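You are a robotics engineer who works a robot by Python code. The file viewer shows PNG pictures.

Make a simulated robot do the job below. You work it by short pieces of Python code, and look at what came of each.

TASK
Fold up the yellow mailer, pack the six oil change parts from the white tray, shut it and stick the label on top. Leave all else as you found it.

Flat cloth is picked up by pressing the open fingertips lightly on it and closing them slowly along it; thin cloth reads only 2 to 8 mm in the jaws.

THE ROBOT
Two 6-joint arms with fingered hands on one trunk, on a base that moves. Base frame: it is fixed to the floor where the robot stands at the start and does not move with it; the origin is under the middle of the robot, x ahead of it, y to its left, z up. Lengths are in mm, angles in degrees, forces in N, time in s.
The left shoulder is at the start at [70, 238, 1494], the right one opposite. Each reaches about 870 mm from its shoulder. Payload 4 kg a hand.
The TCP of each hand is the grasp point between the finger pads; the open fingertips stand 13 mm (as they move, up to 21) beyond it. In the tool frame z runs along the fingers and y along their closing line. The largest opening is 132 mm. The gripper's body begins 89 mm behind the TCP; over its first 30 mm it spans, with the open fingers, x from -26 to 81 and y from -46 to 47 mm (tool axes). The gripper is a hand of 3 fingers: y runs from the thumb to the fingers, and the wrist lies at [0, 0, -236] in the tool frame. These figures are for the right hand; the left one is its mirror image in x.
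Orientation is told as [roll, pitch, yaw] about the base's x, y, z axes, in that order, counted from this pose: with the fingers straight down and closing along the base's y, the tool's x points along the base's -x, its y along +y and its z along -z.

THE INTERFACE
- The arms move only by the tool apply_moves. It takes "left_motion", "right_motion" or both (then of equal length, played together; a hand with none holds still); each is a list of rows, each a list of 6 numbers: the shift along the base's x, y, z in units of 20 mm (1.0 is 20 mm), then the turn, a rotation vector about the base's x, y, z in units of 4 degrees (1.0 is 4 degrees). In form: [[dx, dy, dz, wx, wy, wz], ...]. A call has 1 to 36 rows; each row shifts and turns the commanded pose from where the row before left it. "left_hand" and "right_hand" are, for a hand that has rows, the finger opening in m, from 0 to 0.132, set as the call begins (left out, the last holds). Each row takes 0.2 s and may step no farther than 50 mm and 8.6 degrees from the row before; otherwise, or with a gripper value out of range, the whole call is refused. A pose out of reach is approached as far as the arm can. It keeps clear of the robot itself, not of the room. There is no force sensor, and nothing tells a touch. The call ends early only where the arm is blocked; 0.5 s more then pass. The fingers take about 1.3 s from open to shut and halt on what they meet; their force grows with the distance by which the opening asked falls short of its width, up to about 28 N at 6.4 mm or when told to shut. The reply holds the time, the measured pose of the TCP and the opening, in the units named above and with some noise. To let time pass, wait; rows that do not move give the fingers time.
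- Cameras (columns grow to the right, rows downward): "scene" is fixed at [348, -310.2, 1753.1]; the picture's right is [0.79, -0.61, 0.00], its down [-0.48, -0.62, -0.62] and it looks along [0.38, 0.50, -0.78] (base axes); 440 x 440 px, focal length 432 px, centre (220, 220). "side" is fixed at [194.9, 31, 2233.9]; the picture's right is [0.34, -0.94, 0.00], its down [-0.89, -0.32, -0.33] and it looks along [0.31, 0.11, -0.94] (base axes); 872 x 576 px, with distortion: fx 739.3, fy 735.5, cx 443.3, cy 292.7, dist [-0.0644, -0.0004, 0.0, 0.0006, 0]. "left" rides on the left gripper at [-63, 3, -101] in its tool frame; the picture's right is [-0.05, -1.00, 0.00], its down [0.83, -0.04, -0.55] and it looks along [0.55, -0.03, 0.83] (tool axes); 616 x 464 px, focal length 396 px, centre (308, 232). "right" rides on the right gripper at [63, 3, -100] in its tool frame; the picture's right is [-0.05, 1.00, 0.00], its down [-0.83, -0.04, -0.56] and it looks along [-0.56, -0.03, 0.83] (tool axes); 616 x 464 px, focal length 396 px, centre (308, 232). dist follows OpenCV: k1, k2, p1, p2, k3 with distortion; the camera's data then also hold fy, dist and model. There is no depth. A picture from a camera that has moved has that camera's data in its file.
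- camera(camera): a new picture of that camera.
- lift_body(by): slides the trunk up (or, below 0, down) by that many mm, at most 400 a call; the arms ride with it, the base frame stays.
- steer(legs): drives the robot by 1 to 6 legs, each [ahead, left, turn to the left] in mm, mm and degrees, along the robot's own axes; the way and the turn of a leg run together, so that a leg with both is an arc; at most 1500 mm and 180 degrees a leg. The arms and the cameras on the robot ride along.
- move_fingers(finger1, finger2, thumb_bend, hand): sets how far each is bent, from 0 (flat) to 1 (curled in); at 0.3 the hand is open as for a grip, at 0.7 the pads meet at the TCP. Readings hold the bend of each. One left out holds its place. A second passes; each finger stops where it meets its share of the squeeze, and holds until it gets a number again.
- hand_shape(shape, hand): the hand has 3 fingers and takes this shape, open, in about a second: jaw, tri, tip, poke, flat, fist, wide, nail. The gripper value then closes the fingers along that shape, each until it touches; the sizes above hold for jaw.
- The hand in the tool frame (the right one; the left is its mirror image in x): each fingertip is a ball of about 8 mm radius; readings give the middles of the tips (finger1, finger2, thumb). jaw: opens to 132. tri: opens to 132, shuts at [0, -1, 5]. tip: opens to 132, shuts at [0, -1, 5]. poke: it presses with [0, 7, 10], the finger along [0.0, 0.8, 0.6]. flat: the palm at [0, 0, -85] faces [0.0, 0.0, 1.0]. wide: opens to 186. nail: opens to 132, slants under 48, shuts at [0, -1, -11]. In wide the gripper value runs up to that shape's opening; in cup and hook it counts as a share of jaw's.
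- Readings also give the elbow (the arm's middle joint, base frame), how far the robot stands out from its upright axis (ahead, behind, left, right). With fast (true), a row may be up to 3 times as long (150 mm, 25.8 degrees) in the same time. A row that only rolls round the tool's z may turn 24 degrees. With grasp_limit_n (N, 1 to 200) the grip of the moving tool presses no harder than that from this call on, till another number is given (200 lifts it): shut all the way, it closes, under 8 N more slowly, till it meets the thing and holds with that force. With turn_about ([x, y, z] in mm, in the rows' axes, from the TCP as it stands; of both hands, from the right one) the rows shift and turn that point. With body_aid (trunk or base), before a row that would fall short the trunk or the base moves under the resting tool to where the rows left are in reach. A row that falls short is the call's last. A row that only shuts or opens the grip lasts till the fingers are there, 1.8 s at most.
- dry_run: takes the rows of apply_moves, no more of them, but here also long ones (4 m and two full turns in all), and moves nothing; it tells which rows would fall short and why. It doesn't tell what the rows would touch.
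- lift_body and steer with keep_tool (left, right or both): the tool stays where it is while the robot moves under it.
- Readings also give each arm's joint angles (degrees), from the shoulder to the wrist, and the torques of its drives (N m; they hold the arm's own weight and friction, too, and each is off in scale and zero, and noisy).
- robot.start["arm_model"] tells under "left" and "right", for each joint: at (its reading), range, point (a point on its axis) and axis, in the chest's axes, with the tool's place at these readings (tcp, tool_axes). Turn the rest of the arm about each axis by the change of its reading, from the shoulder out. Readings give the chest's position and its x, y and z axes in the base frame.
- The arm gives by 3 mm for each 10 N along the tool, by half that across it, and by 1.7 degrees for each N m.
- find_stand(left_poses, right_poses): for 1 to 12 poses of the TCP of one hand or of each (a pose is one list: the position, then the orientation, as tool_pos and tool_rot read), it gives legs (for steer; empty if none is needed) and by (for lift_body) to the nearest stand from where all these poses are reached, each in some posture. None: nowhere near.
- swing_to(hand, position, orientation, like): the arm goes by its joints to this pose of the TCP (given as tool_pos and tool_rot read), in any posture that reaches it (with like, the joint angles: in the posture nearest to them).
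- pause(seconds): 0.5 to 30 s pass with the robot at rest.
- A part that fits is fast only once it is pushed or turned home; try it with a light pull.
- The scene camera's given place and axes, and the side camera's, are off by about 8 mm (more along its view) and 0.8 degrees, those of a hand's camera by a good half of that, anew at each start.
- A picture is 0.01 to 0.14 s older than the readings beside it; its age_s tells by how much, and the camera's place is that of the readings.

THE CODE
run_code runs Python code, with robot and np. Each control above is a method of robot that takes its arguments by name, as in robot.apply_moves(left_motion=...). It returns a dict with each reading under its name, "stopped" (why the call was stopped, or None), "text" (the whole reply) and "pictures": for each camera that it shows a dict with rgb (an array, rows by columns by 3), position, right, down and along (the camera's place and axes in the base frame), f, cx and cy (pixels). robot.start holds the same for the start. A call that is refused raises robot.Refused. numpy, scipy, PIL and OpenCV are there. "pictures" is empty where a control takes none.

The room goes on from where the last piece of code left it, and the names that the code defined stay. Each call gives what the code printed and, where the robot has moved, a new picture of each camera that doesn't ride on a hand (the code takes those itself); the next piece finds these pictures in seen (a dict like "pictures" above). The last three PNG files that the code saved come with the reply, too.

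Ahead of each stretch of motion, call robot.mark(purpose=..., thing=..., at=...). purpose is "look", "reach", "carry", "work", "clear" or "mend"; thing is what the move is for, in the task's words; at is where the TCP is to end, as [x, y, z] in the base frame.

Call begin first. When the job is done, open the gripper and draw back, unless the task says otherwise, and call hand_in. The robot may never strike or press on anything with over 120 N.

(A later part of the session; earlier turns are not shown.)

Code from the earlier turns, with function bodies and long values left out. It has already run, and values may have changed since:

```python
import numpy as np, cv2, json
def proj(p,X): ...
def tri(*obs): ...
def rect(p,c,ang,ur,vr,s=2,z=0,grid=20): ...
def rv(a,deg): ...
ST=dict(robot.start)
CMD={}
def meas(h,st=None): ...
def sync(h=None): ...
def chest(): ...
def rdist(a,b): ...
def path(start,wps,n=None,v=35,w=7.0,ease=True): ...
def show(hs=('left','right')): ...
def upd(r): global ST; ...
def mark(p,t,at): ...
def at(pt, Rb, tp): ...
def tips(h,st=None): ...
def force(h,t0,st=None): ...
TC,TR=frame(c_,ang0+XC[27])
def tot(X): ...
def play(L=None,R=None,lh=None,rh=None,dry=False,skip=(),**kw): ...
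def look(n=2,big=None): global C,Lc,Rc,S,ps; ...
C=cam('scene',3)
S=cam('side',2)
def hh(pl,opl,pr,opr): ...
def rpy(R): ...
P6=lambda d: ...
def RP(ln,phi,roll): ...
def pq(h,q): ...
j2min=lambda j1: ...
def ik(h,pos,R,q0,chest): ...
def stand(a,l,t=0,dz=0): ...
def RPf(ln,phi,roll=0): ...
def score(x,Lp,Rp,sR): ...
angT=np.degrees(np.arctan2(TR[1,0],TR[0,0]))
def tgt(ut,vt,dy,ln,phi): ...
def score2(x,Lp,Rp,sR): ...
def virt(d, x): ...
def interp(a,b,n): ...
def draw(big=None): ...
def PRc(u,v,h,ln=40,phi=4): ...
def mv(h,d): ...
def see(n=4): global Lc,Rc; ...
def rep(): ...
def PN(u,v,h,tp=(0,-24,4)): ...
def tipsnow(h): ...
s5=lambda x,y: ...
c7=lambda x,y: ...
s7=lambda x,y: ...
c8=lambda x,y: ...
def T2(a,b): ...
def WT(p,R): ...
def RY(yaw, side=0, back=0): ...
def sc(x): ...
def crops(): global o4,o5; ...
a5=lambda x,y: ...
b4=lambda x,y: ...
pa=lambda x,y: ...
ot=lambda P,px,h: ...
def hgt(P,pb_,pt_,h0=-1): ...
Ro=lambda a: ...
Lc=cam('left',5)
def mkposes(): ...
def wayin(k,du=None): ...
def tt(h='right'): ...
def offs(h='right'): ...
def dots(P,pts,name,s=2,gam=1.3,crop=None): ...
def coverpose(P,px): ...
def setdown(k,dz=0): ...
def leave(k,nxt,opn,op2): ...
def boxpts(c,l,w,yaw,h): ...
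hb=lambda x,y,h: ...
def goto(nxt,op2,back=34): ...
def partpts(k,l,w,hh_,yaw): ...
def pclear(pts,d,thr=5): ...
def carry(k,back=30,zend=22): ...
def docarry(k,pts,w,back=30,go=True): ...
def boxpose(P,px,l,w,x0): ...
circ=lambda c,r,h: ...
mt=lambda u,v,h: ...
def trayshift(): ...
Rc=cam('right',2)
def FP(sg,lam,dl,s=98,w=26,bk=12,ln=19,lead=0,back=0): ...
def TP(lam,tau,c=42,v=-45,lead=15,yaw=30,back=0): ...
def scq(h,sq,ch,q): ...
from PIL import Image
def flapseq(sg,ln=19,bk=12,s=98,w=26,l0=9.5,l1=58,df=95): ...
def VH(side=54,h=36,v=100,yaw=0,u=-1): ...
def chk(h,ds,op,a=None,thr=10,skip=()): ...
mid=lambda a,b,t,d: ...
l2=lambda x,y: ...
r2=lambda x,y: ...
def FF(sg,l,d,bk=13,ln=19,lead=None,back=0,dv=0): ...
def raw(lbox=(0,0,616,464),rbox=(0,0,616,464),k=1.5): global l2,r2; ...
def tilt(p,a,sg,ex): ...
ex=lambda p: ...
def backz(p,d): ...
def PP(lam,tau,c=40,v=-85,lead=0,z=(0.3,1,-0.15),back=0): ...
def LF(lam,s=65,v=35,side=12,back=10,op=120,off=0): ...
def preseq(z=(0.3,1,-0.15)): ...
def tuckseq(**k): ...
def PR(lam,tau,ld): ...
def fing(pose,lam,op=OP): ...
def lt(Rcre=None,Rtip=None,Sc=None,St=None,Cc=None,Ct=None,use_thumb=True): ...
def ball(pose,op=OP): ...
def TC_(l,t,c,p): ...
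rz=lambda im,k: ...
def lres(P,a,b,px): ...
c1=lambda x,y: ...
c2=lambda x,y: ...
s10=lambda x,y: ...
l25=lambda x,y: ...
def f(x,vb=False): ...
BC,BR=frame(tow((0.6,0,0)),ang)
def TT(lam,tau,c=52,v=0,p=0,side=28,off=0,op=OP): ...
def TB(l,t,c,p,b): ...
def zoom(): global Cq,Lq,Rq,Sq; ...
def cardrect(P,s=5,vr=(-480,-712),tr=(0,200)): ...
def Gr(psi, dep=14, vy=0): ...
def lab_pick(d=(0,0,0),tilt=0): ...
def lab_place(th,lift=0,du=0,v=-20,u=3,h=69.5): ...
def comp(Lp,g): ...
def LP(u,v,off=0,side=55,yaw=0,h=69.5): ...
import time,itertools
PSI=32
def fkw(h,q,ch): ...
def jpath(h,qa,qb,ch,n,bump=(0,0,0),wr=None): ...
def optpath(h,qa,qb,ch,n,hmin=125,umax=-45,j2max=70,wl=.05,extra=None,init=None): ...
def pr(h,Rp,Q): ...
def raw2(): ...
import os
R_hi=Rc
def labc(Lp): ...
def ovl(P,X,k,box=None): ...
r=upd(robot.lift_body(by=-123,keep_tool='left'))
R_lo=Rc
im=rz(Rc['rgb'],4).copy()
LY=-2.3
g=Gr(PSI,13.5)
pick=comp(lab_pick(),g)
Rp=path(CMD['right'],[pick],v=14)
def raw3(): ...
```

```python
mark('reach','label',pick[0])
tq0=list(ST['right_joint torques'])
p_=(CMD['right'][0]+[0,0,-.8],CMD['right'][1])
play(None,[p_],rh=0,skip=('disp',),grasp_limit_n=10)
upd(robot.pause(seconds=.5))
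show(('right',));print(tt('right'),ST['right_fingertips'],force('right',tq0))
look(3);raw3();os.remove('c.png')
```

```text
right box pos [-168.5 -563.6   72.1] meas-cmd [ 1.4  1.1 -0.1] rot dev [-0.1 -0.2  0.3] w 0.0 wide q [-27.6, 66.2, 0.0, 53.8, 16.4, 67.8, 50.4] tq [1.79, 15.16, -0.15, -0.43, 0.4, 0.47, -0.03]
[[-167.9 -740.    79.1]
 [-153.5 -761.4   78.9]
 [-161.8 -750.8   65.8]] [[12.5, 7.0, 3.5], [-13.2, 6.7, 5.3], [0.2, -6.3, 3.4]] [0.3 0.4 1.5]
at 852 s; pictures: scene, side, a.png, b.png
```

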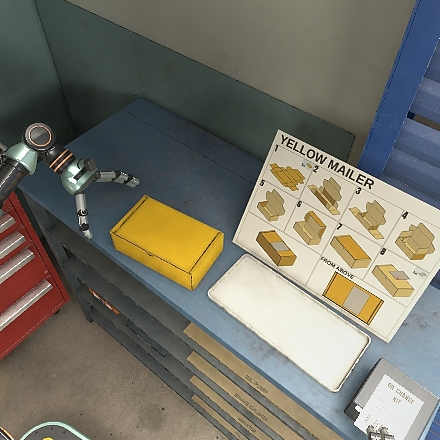

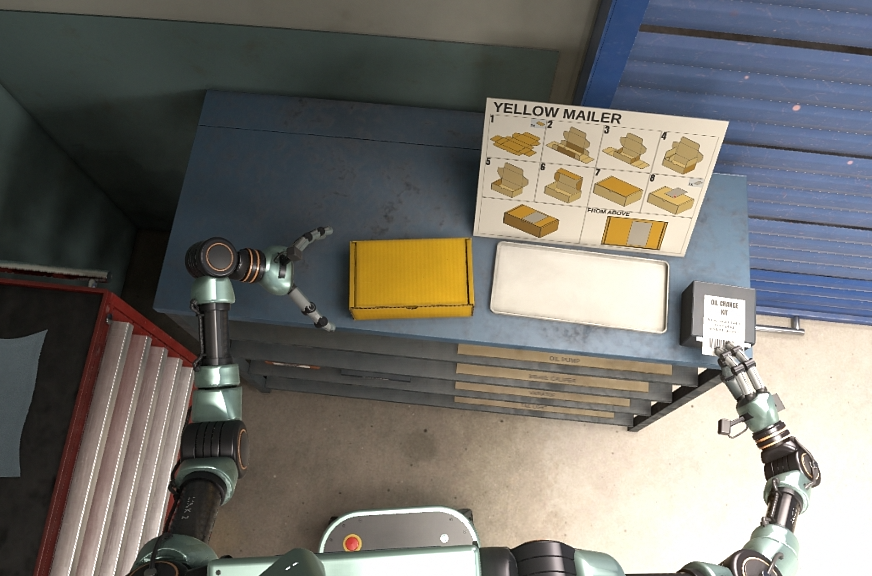

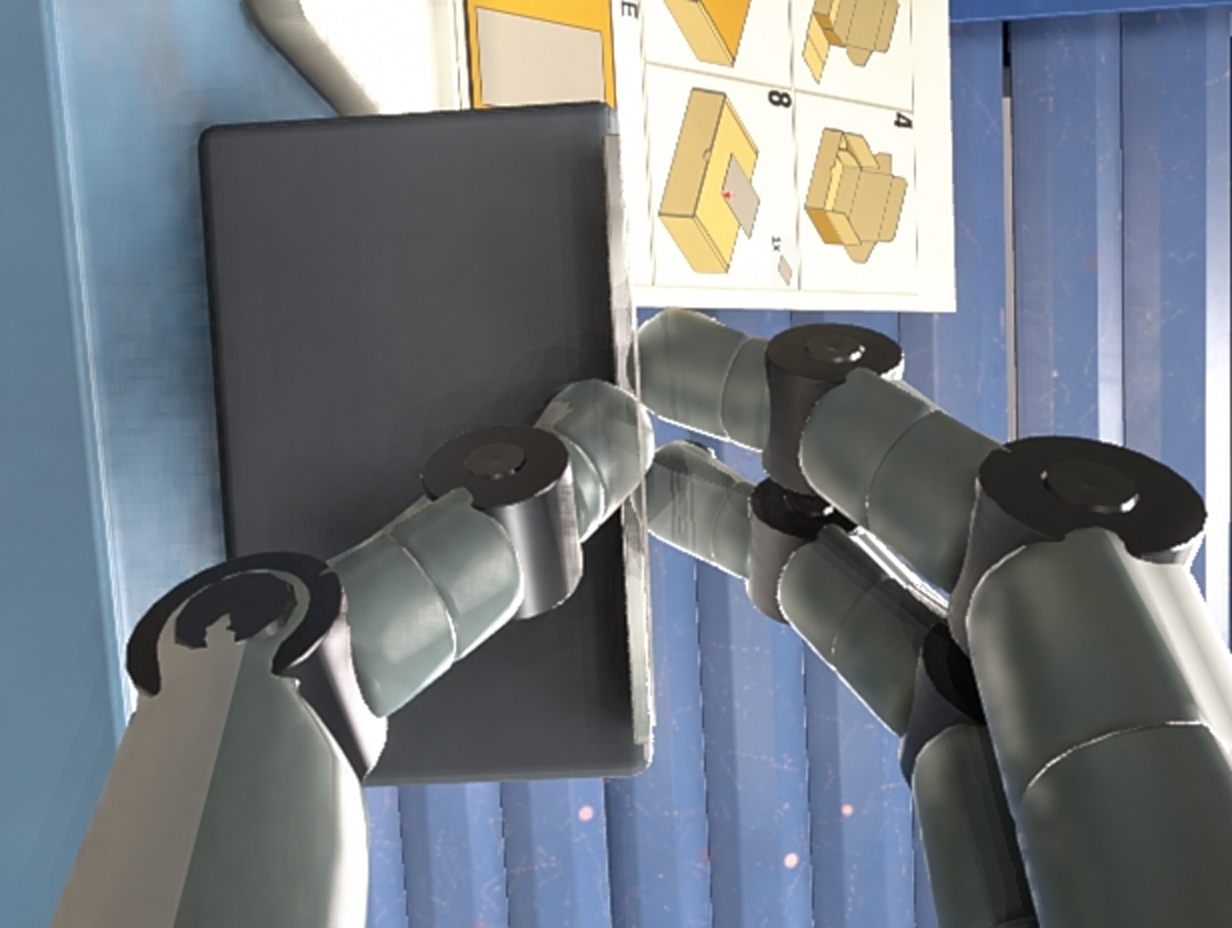

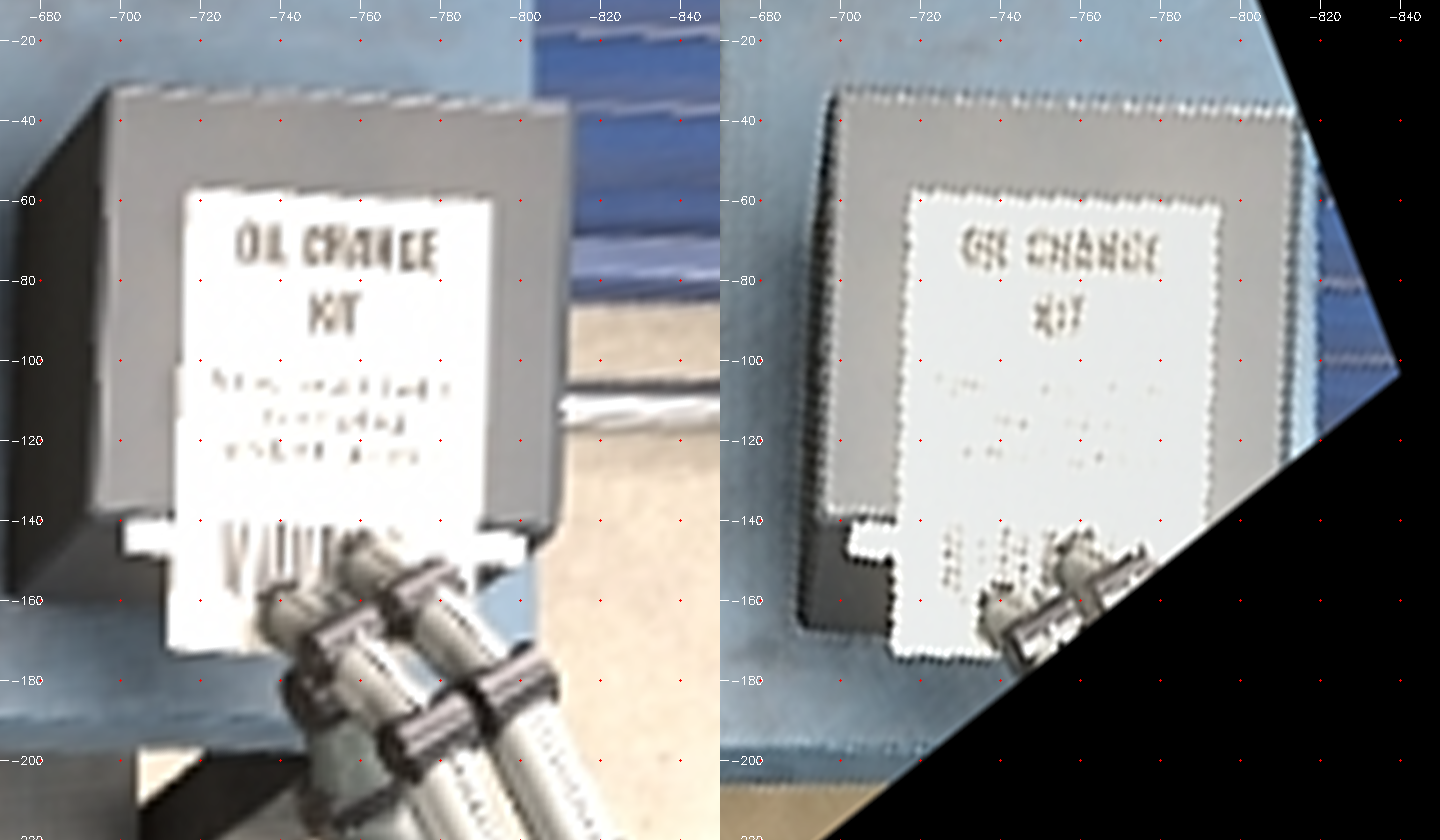

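```python
G0=meas('right');Lp0=lab_pick()
gm=(Lp0[1].T@(G0[0]-Lp0[0]),Lp0[1].T@G0[1])
p0=CMD['right']
Rp=[(p0[0]+TR@np.array(d,float),p0[1]) for d in((-.5,0,2),(-1.5,0,6),(-3,0,11),(-4,0,16))]
mark('carry','label',Rp[-1][0])
play(None,Rp,skip=('disp',))
show(('right',));print(tt('right'),ST['right_fingertips'],force('right',tq0))
look(3);raw3();os.remove('c.png')
```

```text
right box pos [-172.4 -564.6   87.4] meas-cmd [ 1.4 -0.4 -0.8] rot dev [ 0.1 -0.2  0.1] w 0.0 wide q [-36.0, 71.4, 0.0, 58.3, 26.7, 67.7, 46.2] tq [2.27, 15.06, -0.37, -0.37, 0.48, 0.82, -0.02]
[[-171.6 -741.6   94.4]
 [-157.3 -763.    94.1]
 [-165.5 -752.3   81.1]] [[12.5, 7.0, 3.5], [-13.2, 6.7, 5.3], [0.2, -6.3, 3.4]] [1.8 0.1 0.1]
at 853 s; pictures: scene, side, a.png, b.png
```

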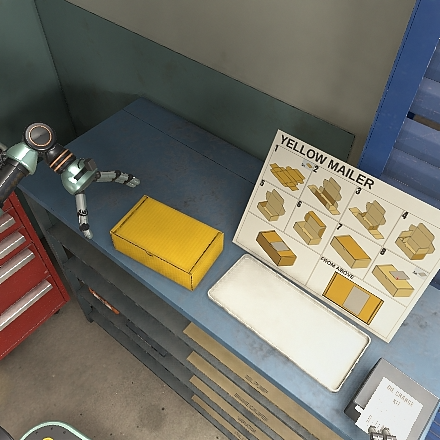

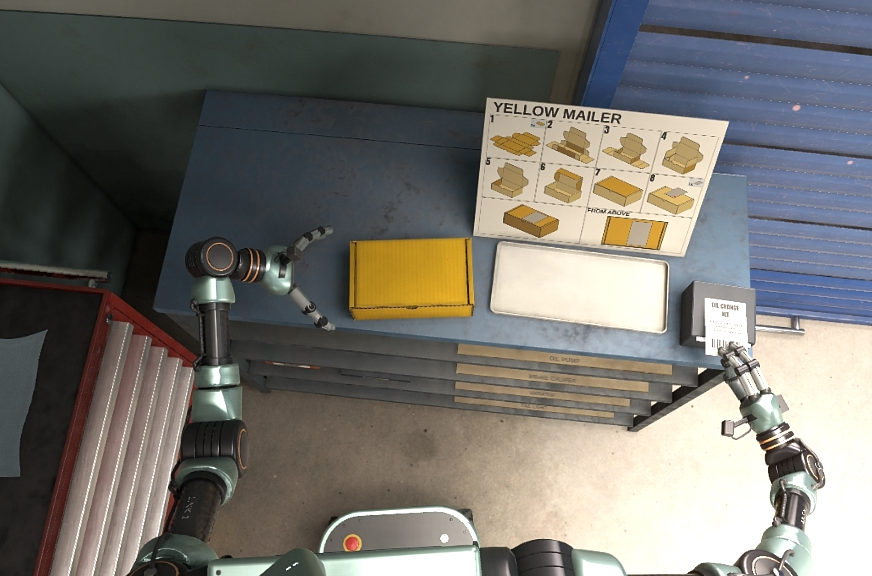

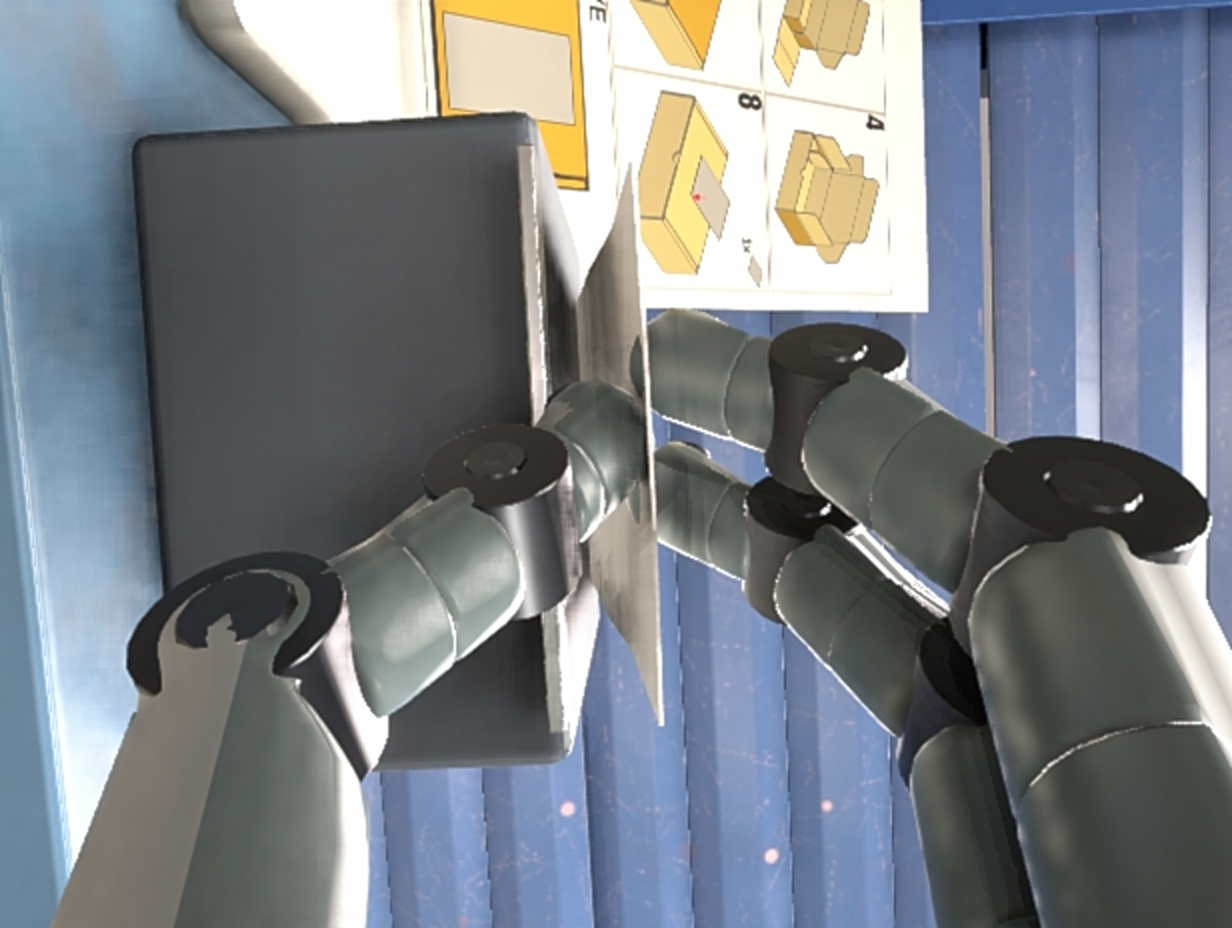

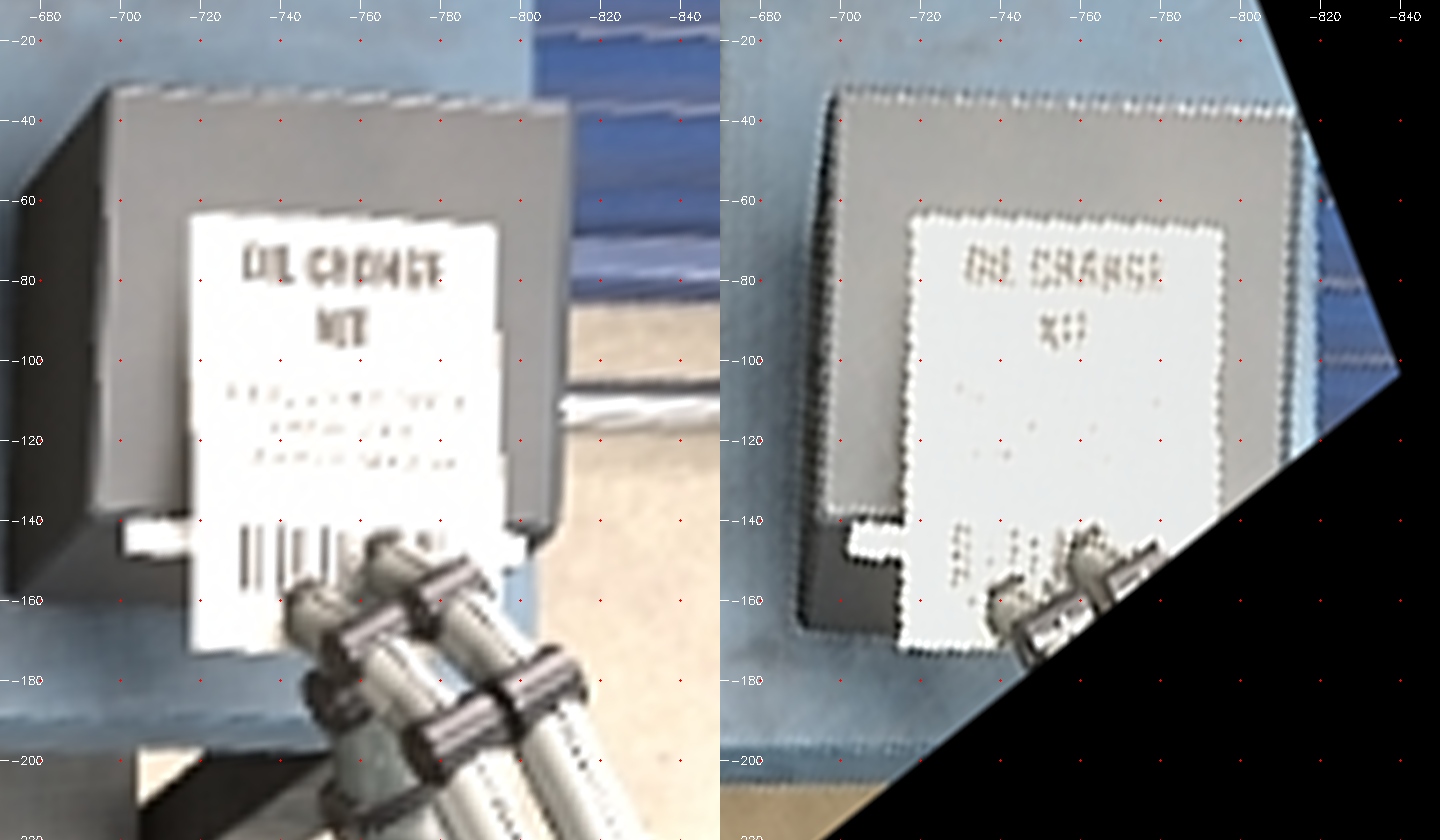

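```python
p0=CMD['right']
Rp=[(p0[0]+TR@np.array(d,float),p0[1]) for d in((0,1,3),(1,4,9),(3,8,16),(5,11,21),(6,13,24))]
print(scq('right',Rp,chest(),np.array(ST['right_joint angles'])))
mark('carry','label',Rp[-1][0])
play(None,Rp,skip=('disp',))
show(('right',));print(tt('right'),ST['right_fingertips'],force('right',tq0))
look(3);raw3();os.remove('c.png')
```

```text
([19, 20, 19, 13, 5], array([[-38.,  73.,   0.,  60.,  29.,  67.,  45.],
       [-42.,  76.,   0.,  62.,  34.,  67.,  43.],
       [-47.,  79.,   0.,  64.,  42.,  68.,  39.],
       [-53.,  83.,   0.,  66.,  48.,  70.,  36.],
       [-61.,  89.,   0.,  67.,  58.,  74.,  33.]]))
right box pos [-166.2 -551.7  109.8] meas-cmd [-0.1  0.4 -2.4] rot dev [ 0.1 -0.2  0.1] w 0.0 wide q [-63.2, 90.3, 0.0, 66.4, 60.3, 75.6, 32.1] tq [4.51, 7.92, -0.22, -2.25, 0.24, 0.89, 0.03]
[[-167.2 -728.   116.8]
 [-152.8 -749.4  116.5]
 [-161.1 -738.7  103.5]] [[12.5, 7.0, 3.5], [-13.2, 6.7, 5.3], [0.2, -6.3, 3.4]] [12.9  5.1 -2.4]
at 855 s; pictures: scene, side, a.png, b.png
```

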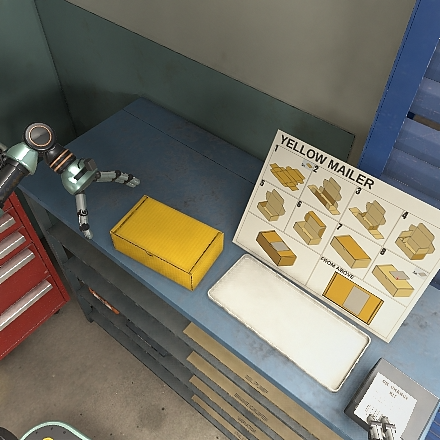

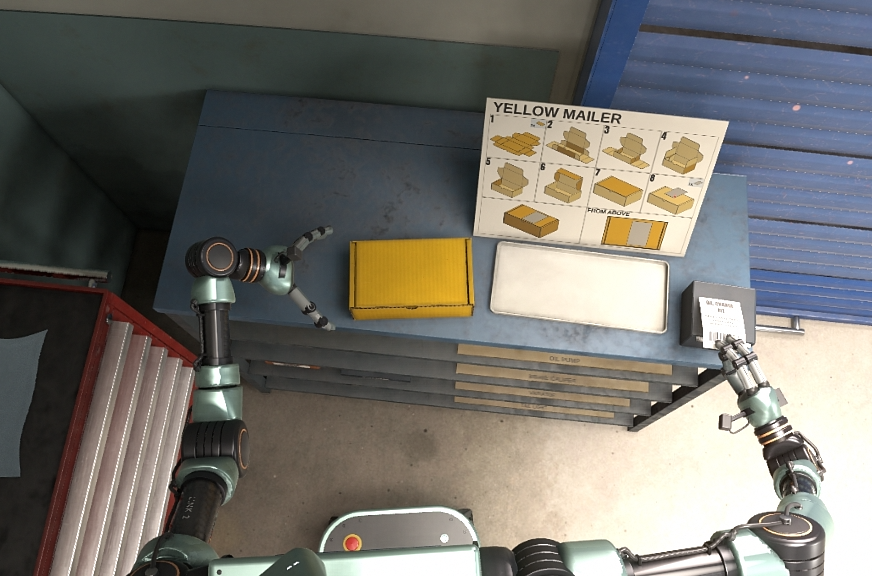

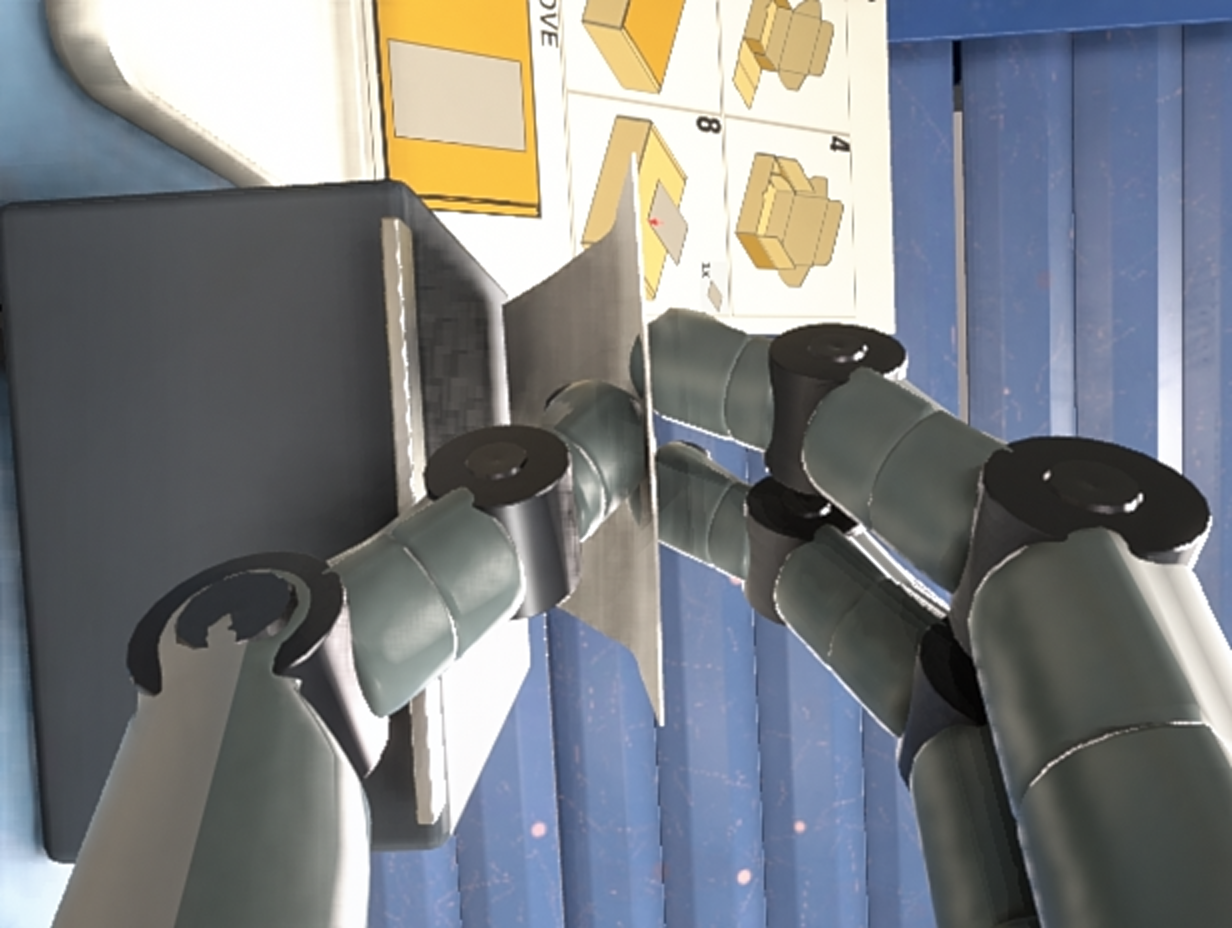

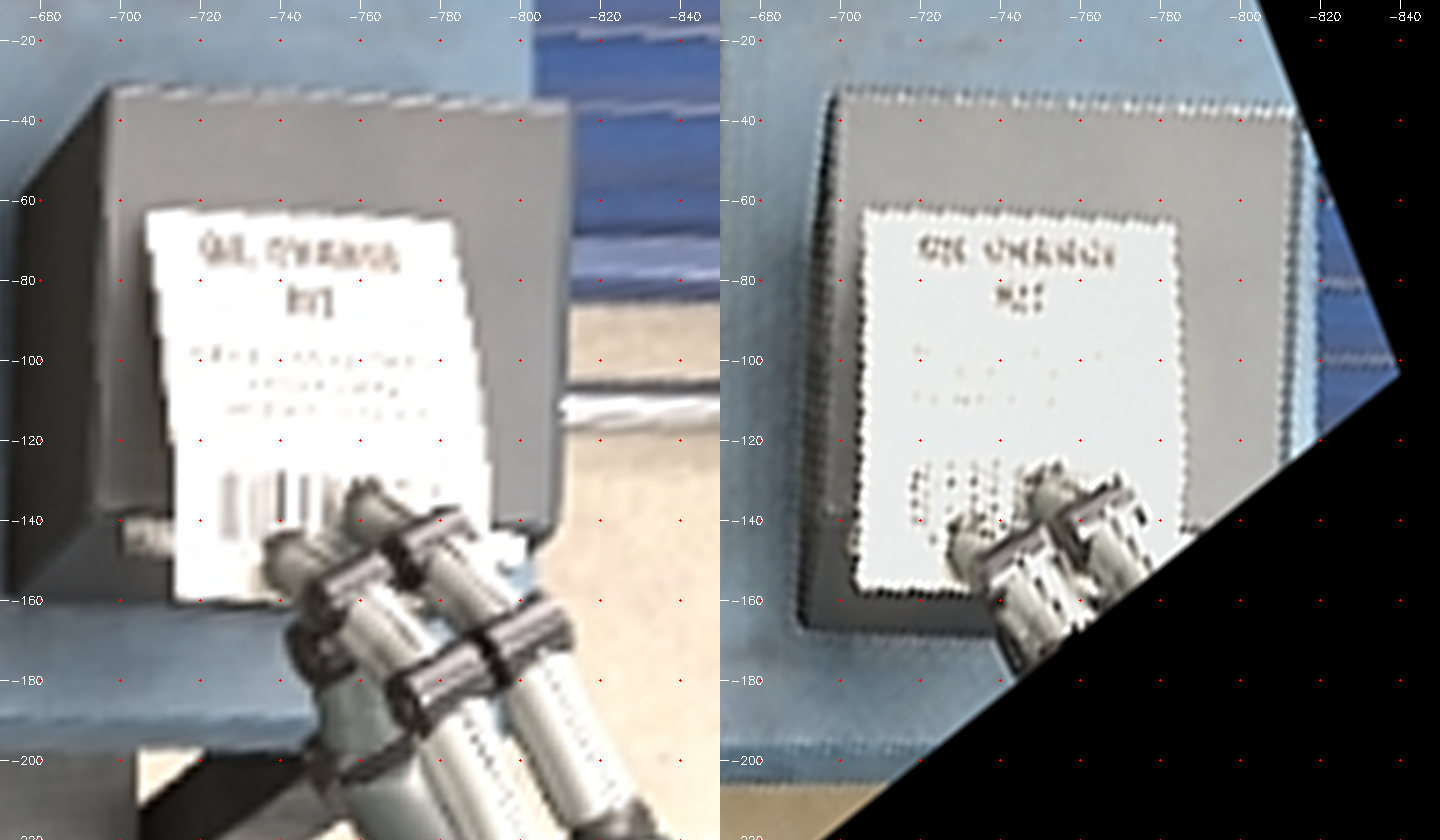

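```python
ch=chest()
qa,e,m=ik('right',*CMD['right'],np.array([-55,84,0,66,50,72,35.]),ch);print(qa,e)
qa=np.array(ST['right_joint angles'],float);qa[1]=min(qa[1],89.5)
dmod=CMD['right'][0]-fkw('right',qa,ch)[0];print('model off',dmod,rdist(CMD['right'][1],fkw('right',qa,ch)[1]))
def hand_for(pin,th,yaw=0):
    # pinch point at box point pin; gripped end of the label tilted th (far end down)
    R=rv((0,0,1),yaw)@rv((0,1,0),th)@gm[1];return at(pin,R,(0,0.2,4.0))
print('pinch in label frame',gm[0]+gm[1]@[0,.2,4.0])
hov=hand_for((-40,-22,160),4)
qb,e,m=ik('right',*hov,np.array([-6,-5,0,117,40,-46,-36.]),ch);print(qb,e,m)
def ex(s,P,Q):
    Xt=tot(np.array([p[0] for p in P]));need=np.interp(Xt[:,1],[-742,-690,-480,-380,-100],[108,120,130,156,156])
    up=np.array([p[1][:,1] for p in P])
    return np.r_[np.maximum(0,need-Xt[:,2])*1.5,np.maximum(0,Q[:,1]-(90-18*np.minimum(1,s/.16)))*3,np.degrees(np.arccos(np.clip(up[:,2],-1,1)))*.15]
t0=time.time();Rp,Q=optpath('right',qa,qb,ch,24,hmin=0,umax=-95,j2max=95,extra=ex);print(time.time()-t0)
Rp=[(p[0]+dmod*max(0,1-(i+1)/6),p[1]) for i,p in enumerate(Rp)]
pr('right',Rp,Q)
print(play(None,Rp,dry=True,skip=()))
```

```text
[-62.4  90.    0.   66.5  59.6  75.2  32.5] 1.6810981725905945
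model off [3.7 6.1 4.2] 0.7469192699923651
pinch in label frame [-43.8   1.1  -0.2]
[ -4.6  -4.    0.  120.6  47.6 -43.  -43.5] 5.387101411909507e-13 5.79107894976175
9.874734163284302
[-60.  87.   0.  69.  59.  74.  30.] [-164. -733.  114.] [0.9 0.5 0. ] [-0. -0.  1.] 2.9 8
[-54.  82.   0.  73.  56.  71.  26.] [-161. -710.  118.] [0.9 0.5 0.1] [-0.1 -0.1  1. ] 4.6 23
[-48.  78.   0.  78.  54.  67.  23.] [-156. -684.  122.] [0.9 0.4 0.2] [-0.2 -0.1  1. ] 4.0 27
[-43.  73.   0.  82.  52.  63.  19.] [-150. -656.  125.] [0.9 0.4 0.2] [-0.2 -0.1  1. ] 3.0 29
[-40.  69.   0.  87.  50.  59.  15.] [-145. -627.  127.] [0.9 0.4 0.3] [-0.2 -0.1  1. ] 1.9 29
[-37.  66.   0.  91.  49.  54.  12.] [-141. -599.  127.] [0.9 0.4 0.3] [-0.3 -0.1  1. ] 0.8 28
[-35.  63.   0.  95.  48.  49.   8.] [-137. -572.  127.] [0.9 0.4 0.3] [-0.3 -0.1  1. ] 0.5 28
[-34.  60.   0.  99.  48.  44.   5.] [-134. -545.  127.] [0.9 0.4 0.2] [-0.2 -0.1  1. ] 1.0 27
[-32.  58.   0. 103.  48.  39.   2.] [-131. -519.  128.] [0.9 0.4 0.2] [-0.2 -0.1  1. ] 1.2 26
[-31.  55.   0. 107.  48.  33.  -1.] [-129. -494.  131.] [0.9 0.4 0.2] [-0.2 -0.1  1. ] 1.3 25
[-30.  53.   0. 110.  49.  27.  -5.] [-127. -470.  136.] [0.9 0.4 0.2] [-0.2 -0.1  1. ] 1.3 25
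[-28.  50.   0. 113.  49.  22.  -8.] [-126. -446.  141.] [0.9 0.4 0.2] [-0.2 -0.   1. ] 1.3 24
[-26.  47.   0. 116.  50.  16. -11.] [-126. -424.  147.] [0.9 0.4 0.1] [-0.1 -0.   1. ] 1.3 23
[-24.  43.   0. 119.  51.  10. -14.] [-126. -403.  152.] [0.9 0.5 0.1] [-0.1 -0.   1. ] 1.4 21
[-23.  39.   0. 121.  51.   4. -17.] [-126. -383.  155.] [0.9 0.5 0.1] [-0.1 -0.   1. ] 1.5 20
[-21.  35.   0. 122.  52.  -2. -20.] [-125. -364.  157.] [0.9 0.5 0.1] [-0.1 -0.   1. ] 1.7 20
[-19.  30.   0. 124.  52.  -8. -24.] [-125. -345.  158.] [0.9 0.5 0.1] [-0.1 -0.   1. ] 1.8 19
[-17.  25.   0. 124.  53. -14. -27.] [-124. -325.  159.] [0.9 0.5 0. ] [-0. -0.  1.] 1.8 20
[-14.  20.   0. 124.  53. -20. -30.] [-122. -305.  159.] [0.8 0.5 0. ] [-0. -0.  1.] 1.9 20
[-12.  15.   0. 124.  52. -26. -34.] [-120. -284.  159.] [ 0.8  0.6 -0. ] [ 0. -0.  1.] 1.9 21
[-10.  10.   0. 123.  51. -31. -37.] [-117. -263.  158.] [ 0.8  0.6 -0. ] [0. 0. 1.] 1.9 22
[ -8.   4.   0. 122.  50. -36. -39.] [-114. -240.  158.] [ 0.8  0.6 -0. ] [0. 0. 1.] 2.0 23
[ -6.  -1.   0. 121.  48. -41. -42.] [-113. -215.  159.] [ 0.8  0.6 -0.1] [0.1 0.  1. ] 2.2 25
[ -5.  -4.   0. 121.  48. -43. -43.] [-112. -201.  160.] [ 0.8  0.6 -0.1] [0.1 0.  1. ] 1.2 13
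right room {'disp': (2, 'T1', 2)}
right rows 24 ik err 1.2 margin 3 maxstep 7 end q [ -5.  -4.   0. 121.  48. -43. -43.] []
every row is in reach

True
at 855 s; pictures: scene, side
```

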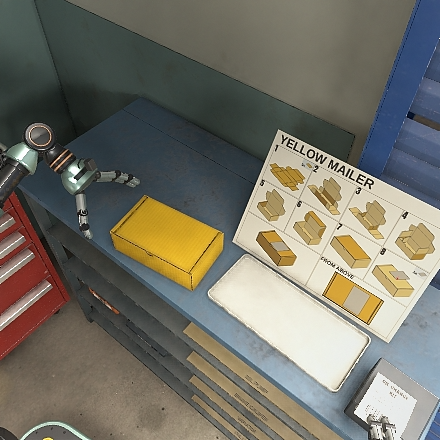

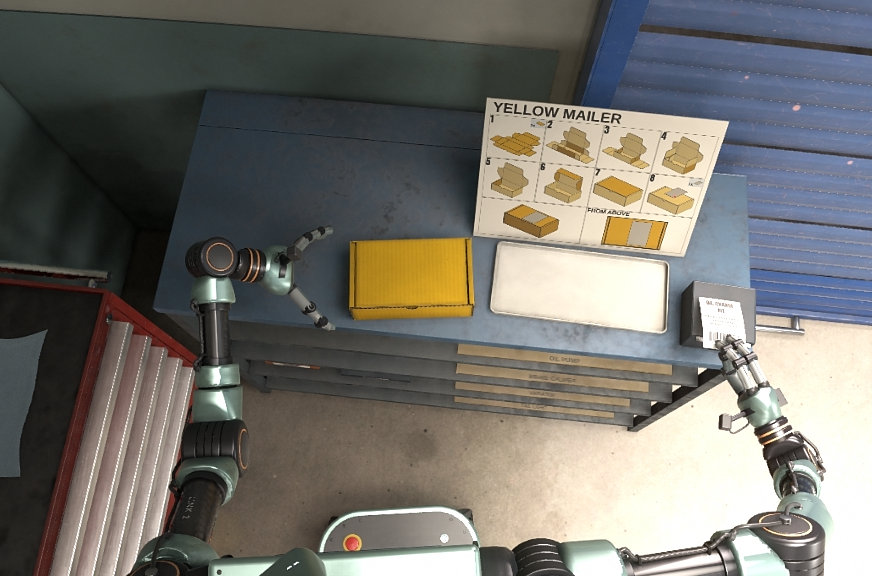

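```python
Rp_c=Rp
lw=LP(40,62,38,50)
l1=(CMD['left'][0]+BR@np.array([8,-4,42.]),CMD['left'][1])
Lp=path(CMD['left'],[l1,lw],n=14,v=20)
print(scq('left',Lp,ch,np.array(ST['left_joint angles'])))
for op in(170,90,4):chk('left',Lp,op,thr=15)
print(hh(lw,4,hov,1),hh(LP(42,-5,0,50),4,hand_for((-42,-22,92),14),1))
Lp=[CMD['left']]*0+Lp
print(play(Lp,Rp_c,lh=4,dry=True))
```

```text
([16, 15, 14, 14, 13, 14, 14, 14, 13, 13, 12, 11, 11, 10], array([[  40.,    1.,    0.,   67.,   52.,  -99.,   15.],
       [  41.,    1.,    0.,   67.,   52., -100.,   16.],
       [  42.,    1.,    0.,   67.,   52., -101.,   17.],
       [  43.,    0.,    0.,   68.,   52., -101.,   18.],
       [  44.,   -0.,    0.,   67.,   51., -102.,   18.],
       [  45.,   -1.,    0.,   66.,   50., -101.,   18.],
       [  46.,   -2.,    0.,   64.,   50., -101.,   17.],
       [  47.,   -3.,    0.,   62.,   49., -100.,   17.],
       [  49.,   -4.,    0.,   60.,   48., -100.,   16.],
       [  50.,   -5.,    0.,   58.,   47.,  -99.,   16.],
       [  51.,   -6.,    0.,   56.,   47.,  -99.,   15.],
       [  53.,   -7.,    0.,   53.,   46.,  -98.,   15.],
       [  55.,   -8.,    0.,   50.,   46.,  -97.,   14.],
       [  55.,   -9.,    0.,   49.,   45.,  -96.,   14.]]))
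left []
left [(0, ['oL:Ttip 15'])]
left [(0, ['oL:Atip 15'])]
(83, 'Ttip', 'Ttip') (38, 'T1', 'Atip')
left room {}
right room {'disp': (2, 'T1', 2)}
left rows 24 ik err 0.0 margin 10 maxstep 3 end q [ 55.  -9.   0.  49.  45. -96.  14.] []
right rows 24 ik err 1.2 margin 3 maxstep 7 end q [ -5.  -4.   0. 121.  48. -43. -43.] []
every row is in reach

True
at 855 s; pictures: scene, side
```

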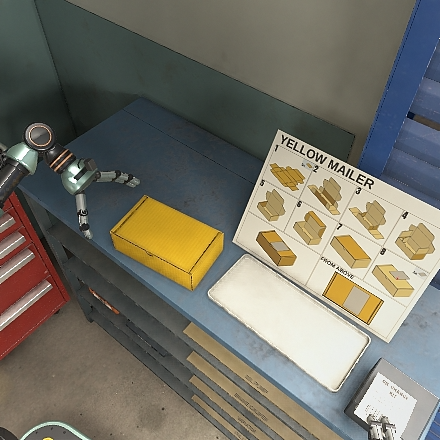

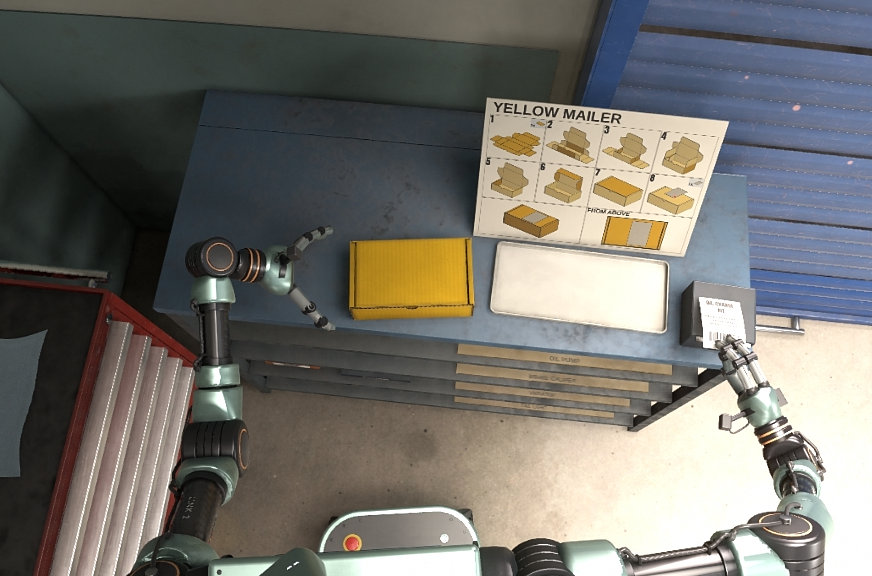

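```python
mark('carry','label',hov[0])
play(Lp,Rp_c,lh=4,skip=('disp',))
show();print(tips('right'),ST['right_fingertips'],tips('left'))
look(3)
angB=np.degrees(np.arctan2(BR[1,0],BR[0,0]))
def raw4(h=69):
    Image.fromarray(rz(Rc['rgb'],2)).save('a.png');Image.fromarray(rz(Lc['rgb'],2)).save('c.png')
    Image.fromarray(np.hstack([rect(S,BC,angB,(-110,110),(-125,100),4,h),rect(C,BC,angB,(-110,110),(-125,100),4,h)])).save('b.png')
raw4()
```

```text
left box pos [ 32.5  60.  128.3] meas-cmd [0.5 1.9 0.4] rot dev [-0.2 -0.   0. ] w 5.0 wide q [55.0, -8.7, 0.0, 50.0, 45.3, -96.6, 14.1] tq [17.33, -2.05, -0.12, 6.15, 0.57, 0.13, 0.01]
right box pos [-43.2 -25.9 158.3] meas-cmd [ 0.2 -1.8 -1.7] rot dev [-0.1 -0.3  0.1] w 0.0 wide q [-4.8, -2.9, 0.0, 120.5, 48.8, -42.2, -43.7] tq [6.12, -0.58, -0.18, 5.83, 0.3, 0.76, 0.0]
[[-46.6 -13.4 165.5]
 [-32.1 -33.7 162.2]
 [-40.9 -23.9 151.9]] [[12.5, 7.0, 3.5], [-12.4, 4.5, 5.0], [0.2, -6.3, 3.4]] [[ 43.1  48.  134.7]
 [ 42.6  64.1 115.4]
 [ 21.6  56.7 125.7]]
at 861 s; pictures: scene, side, a.png, c.png, b.png
```

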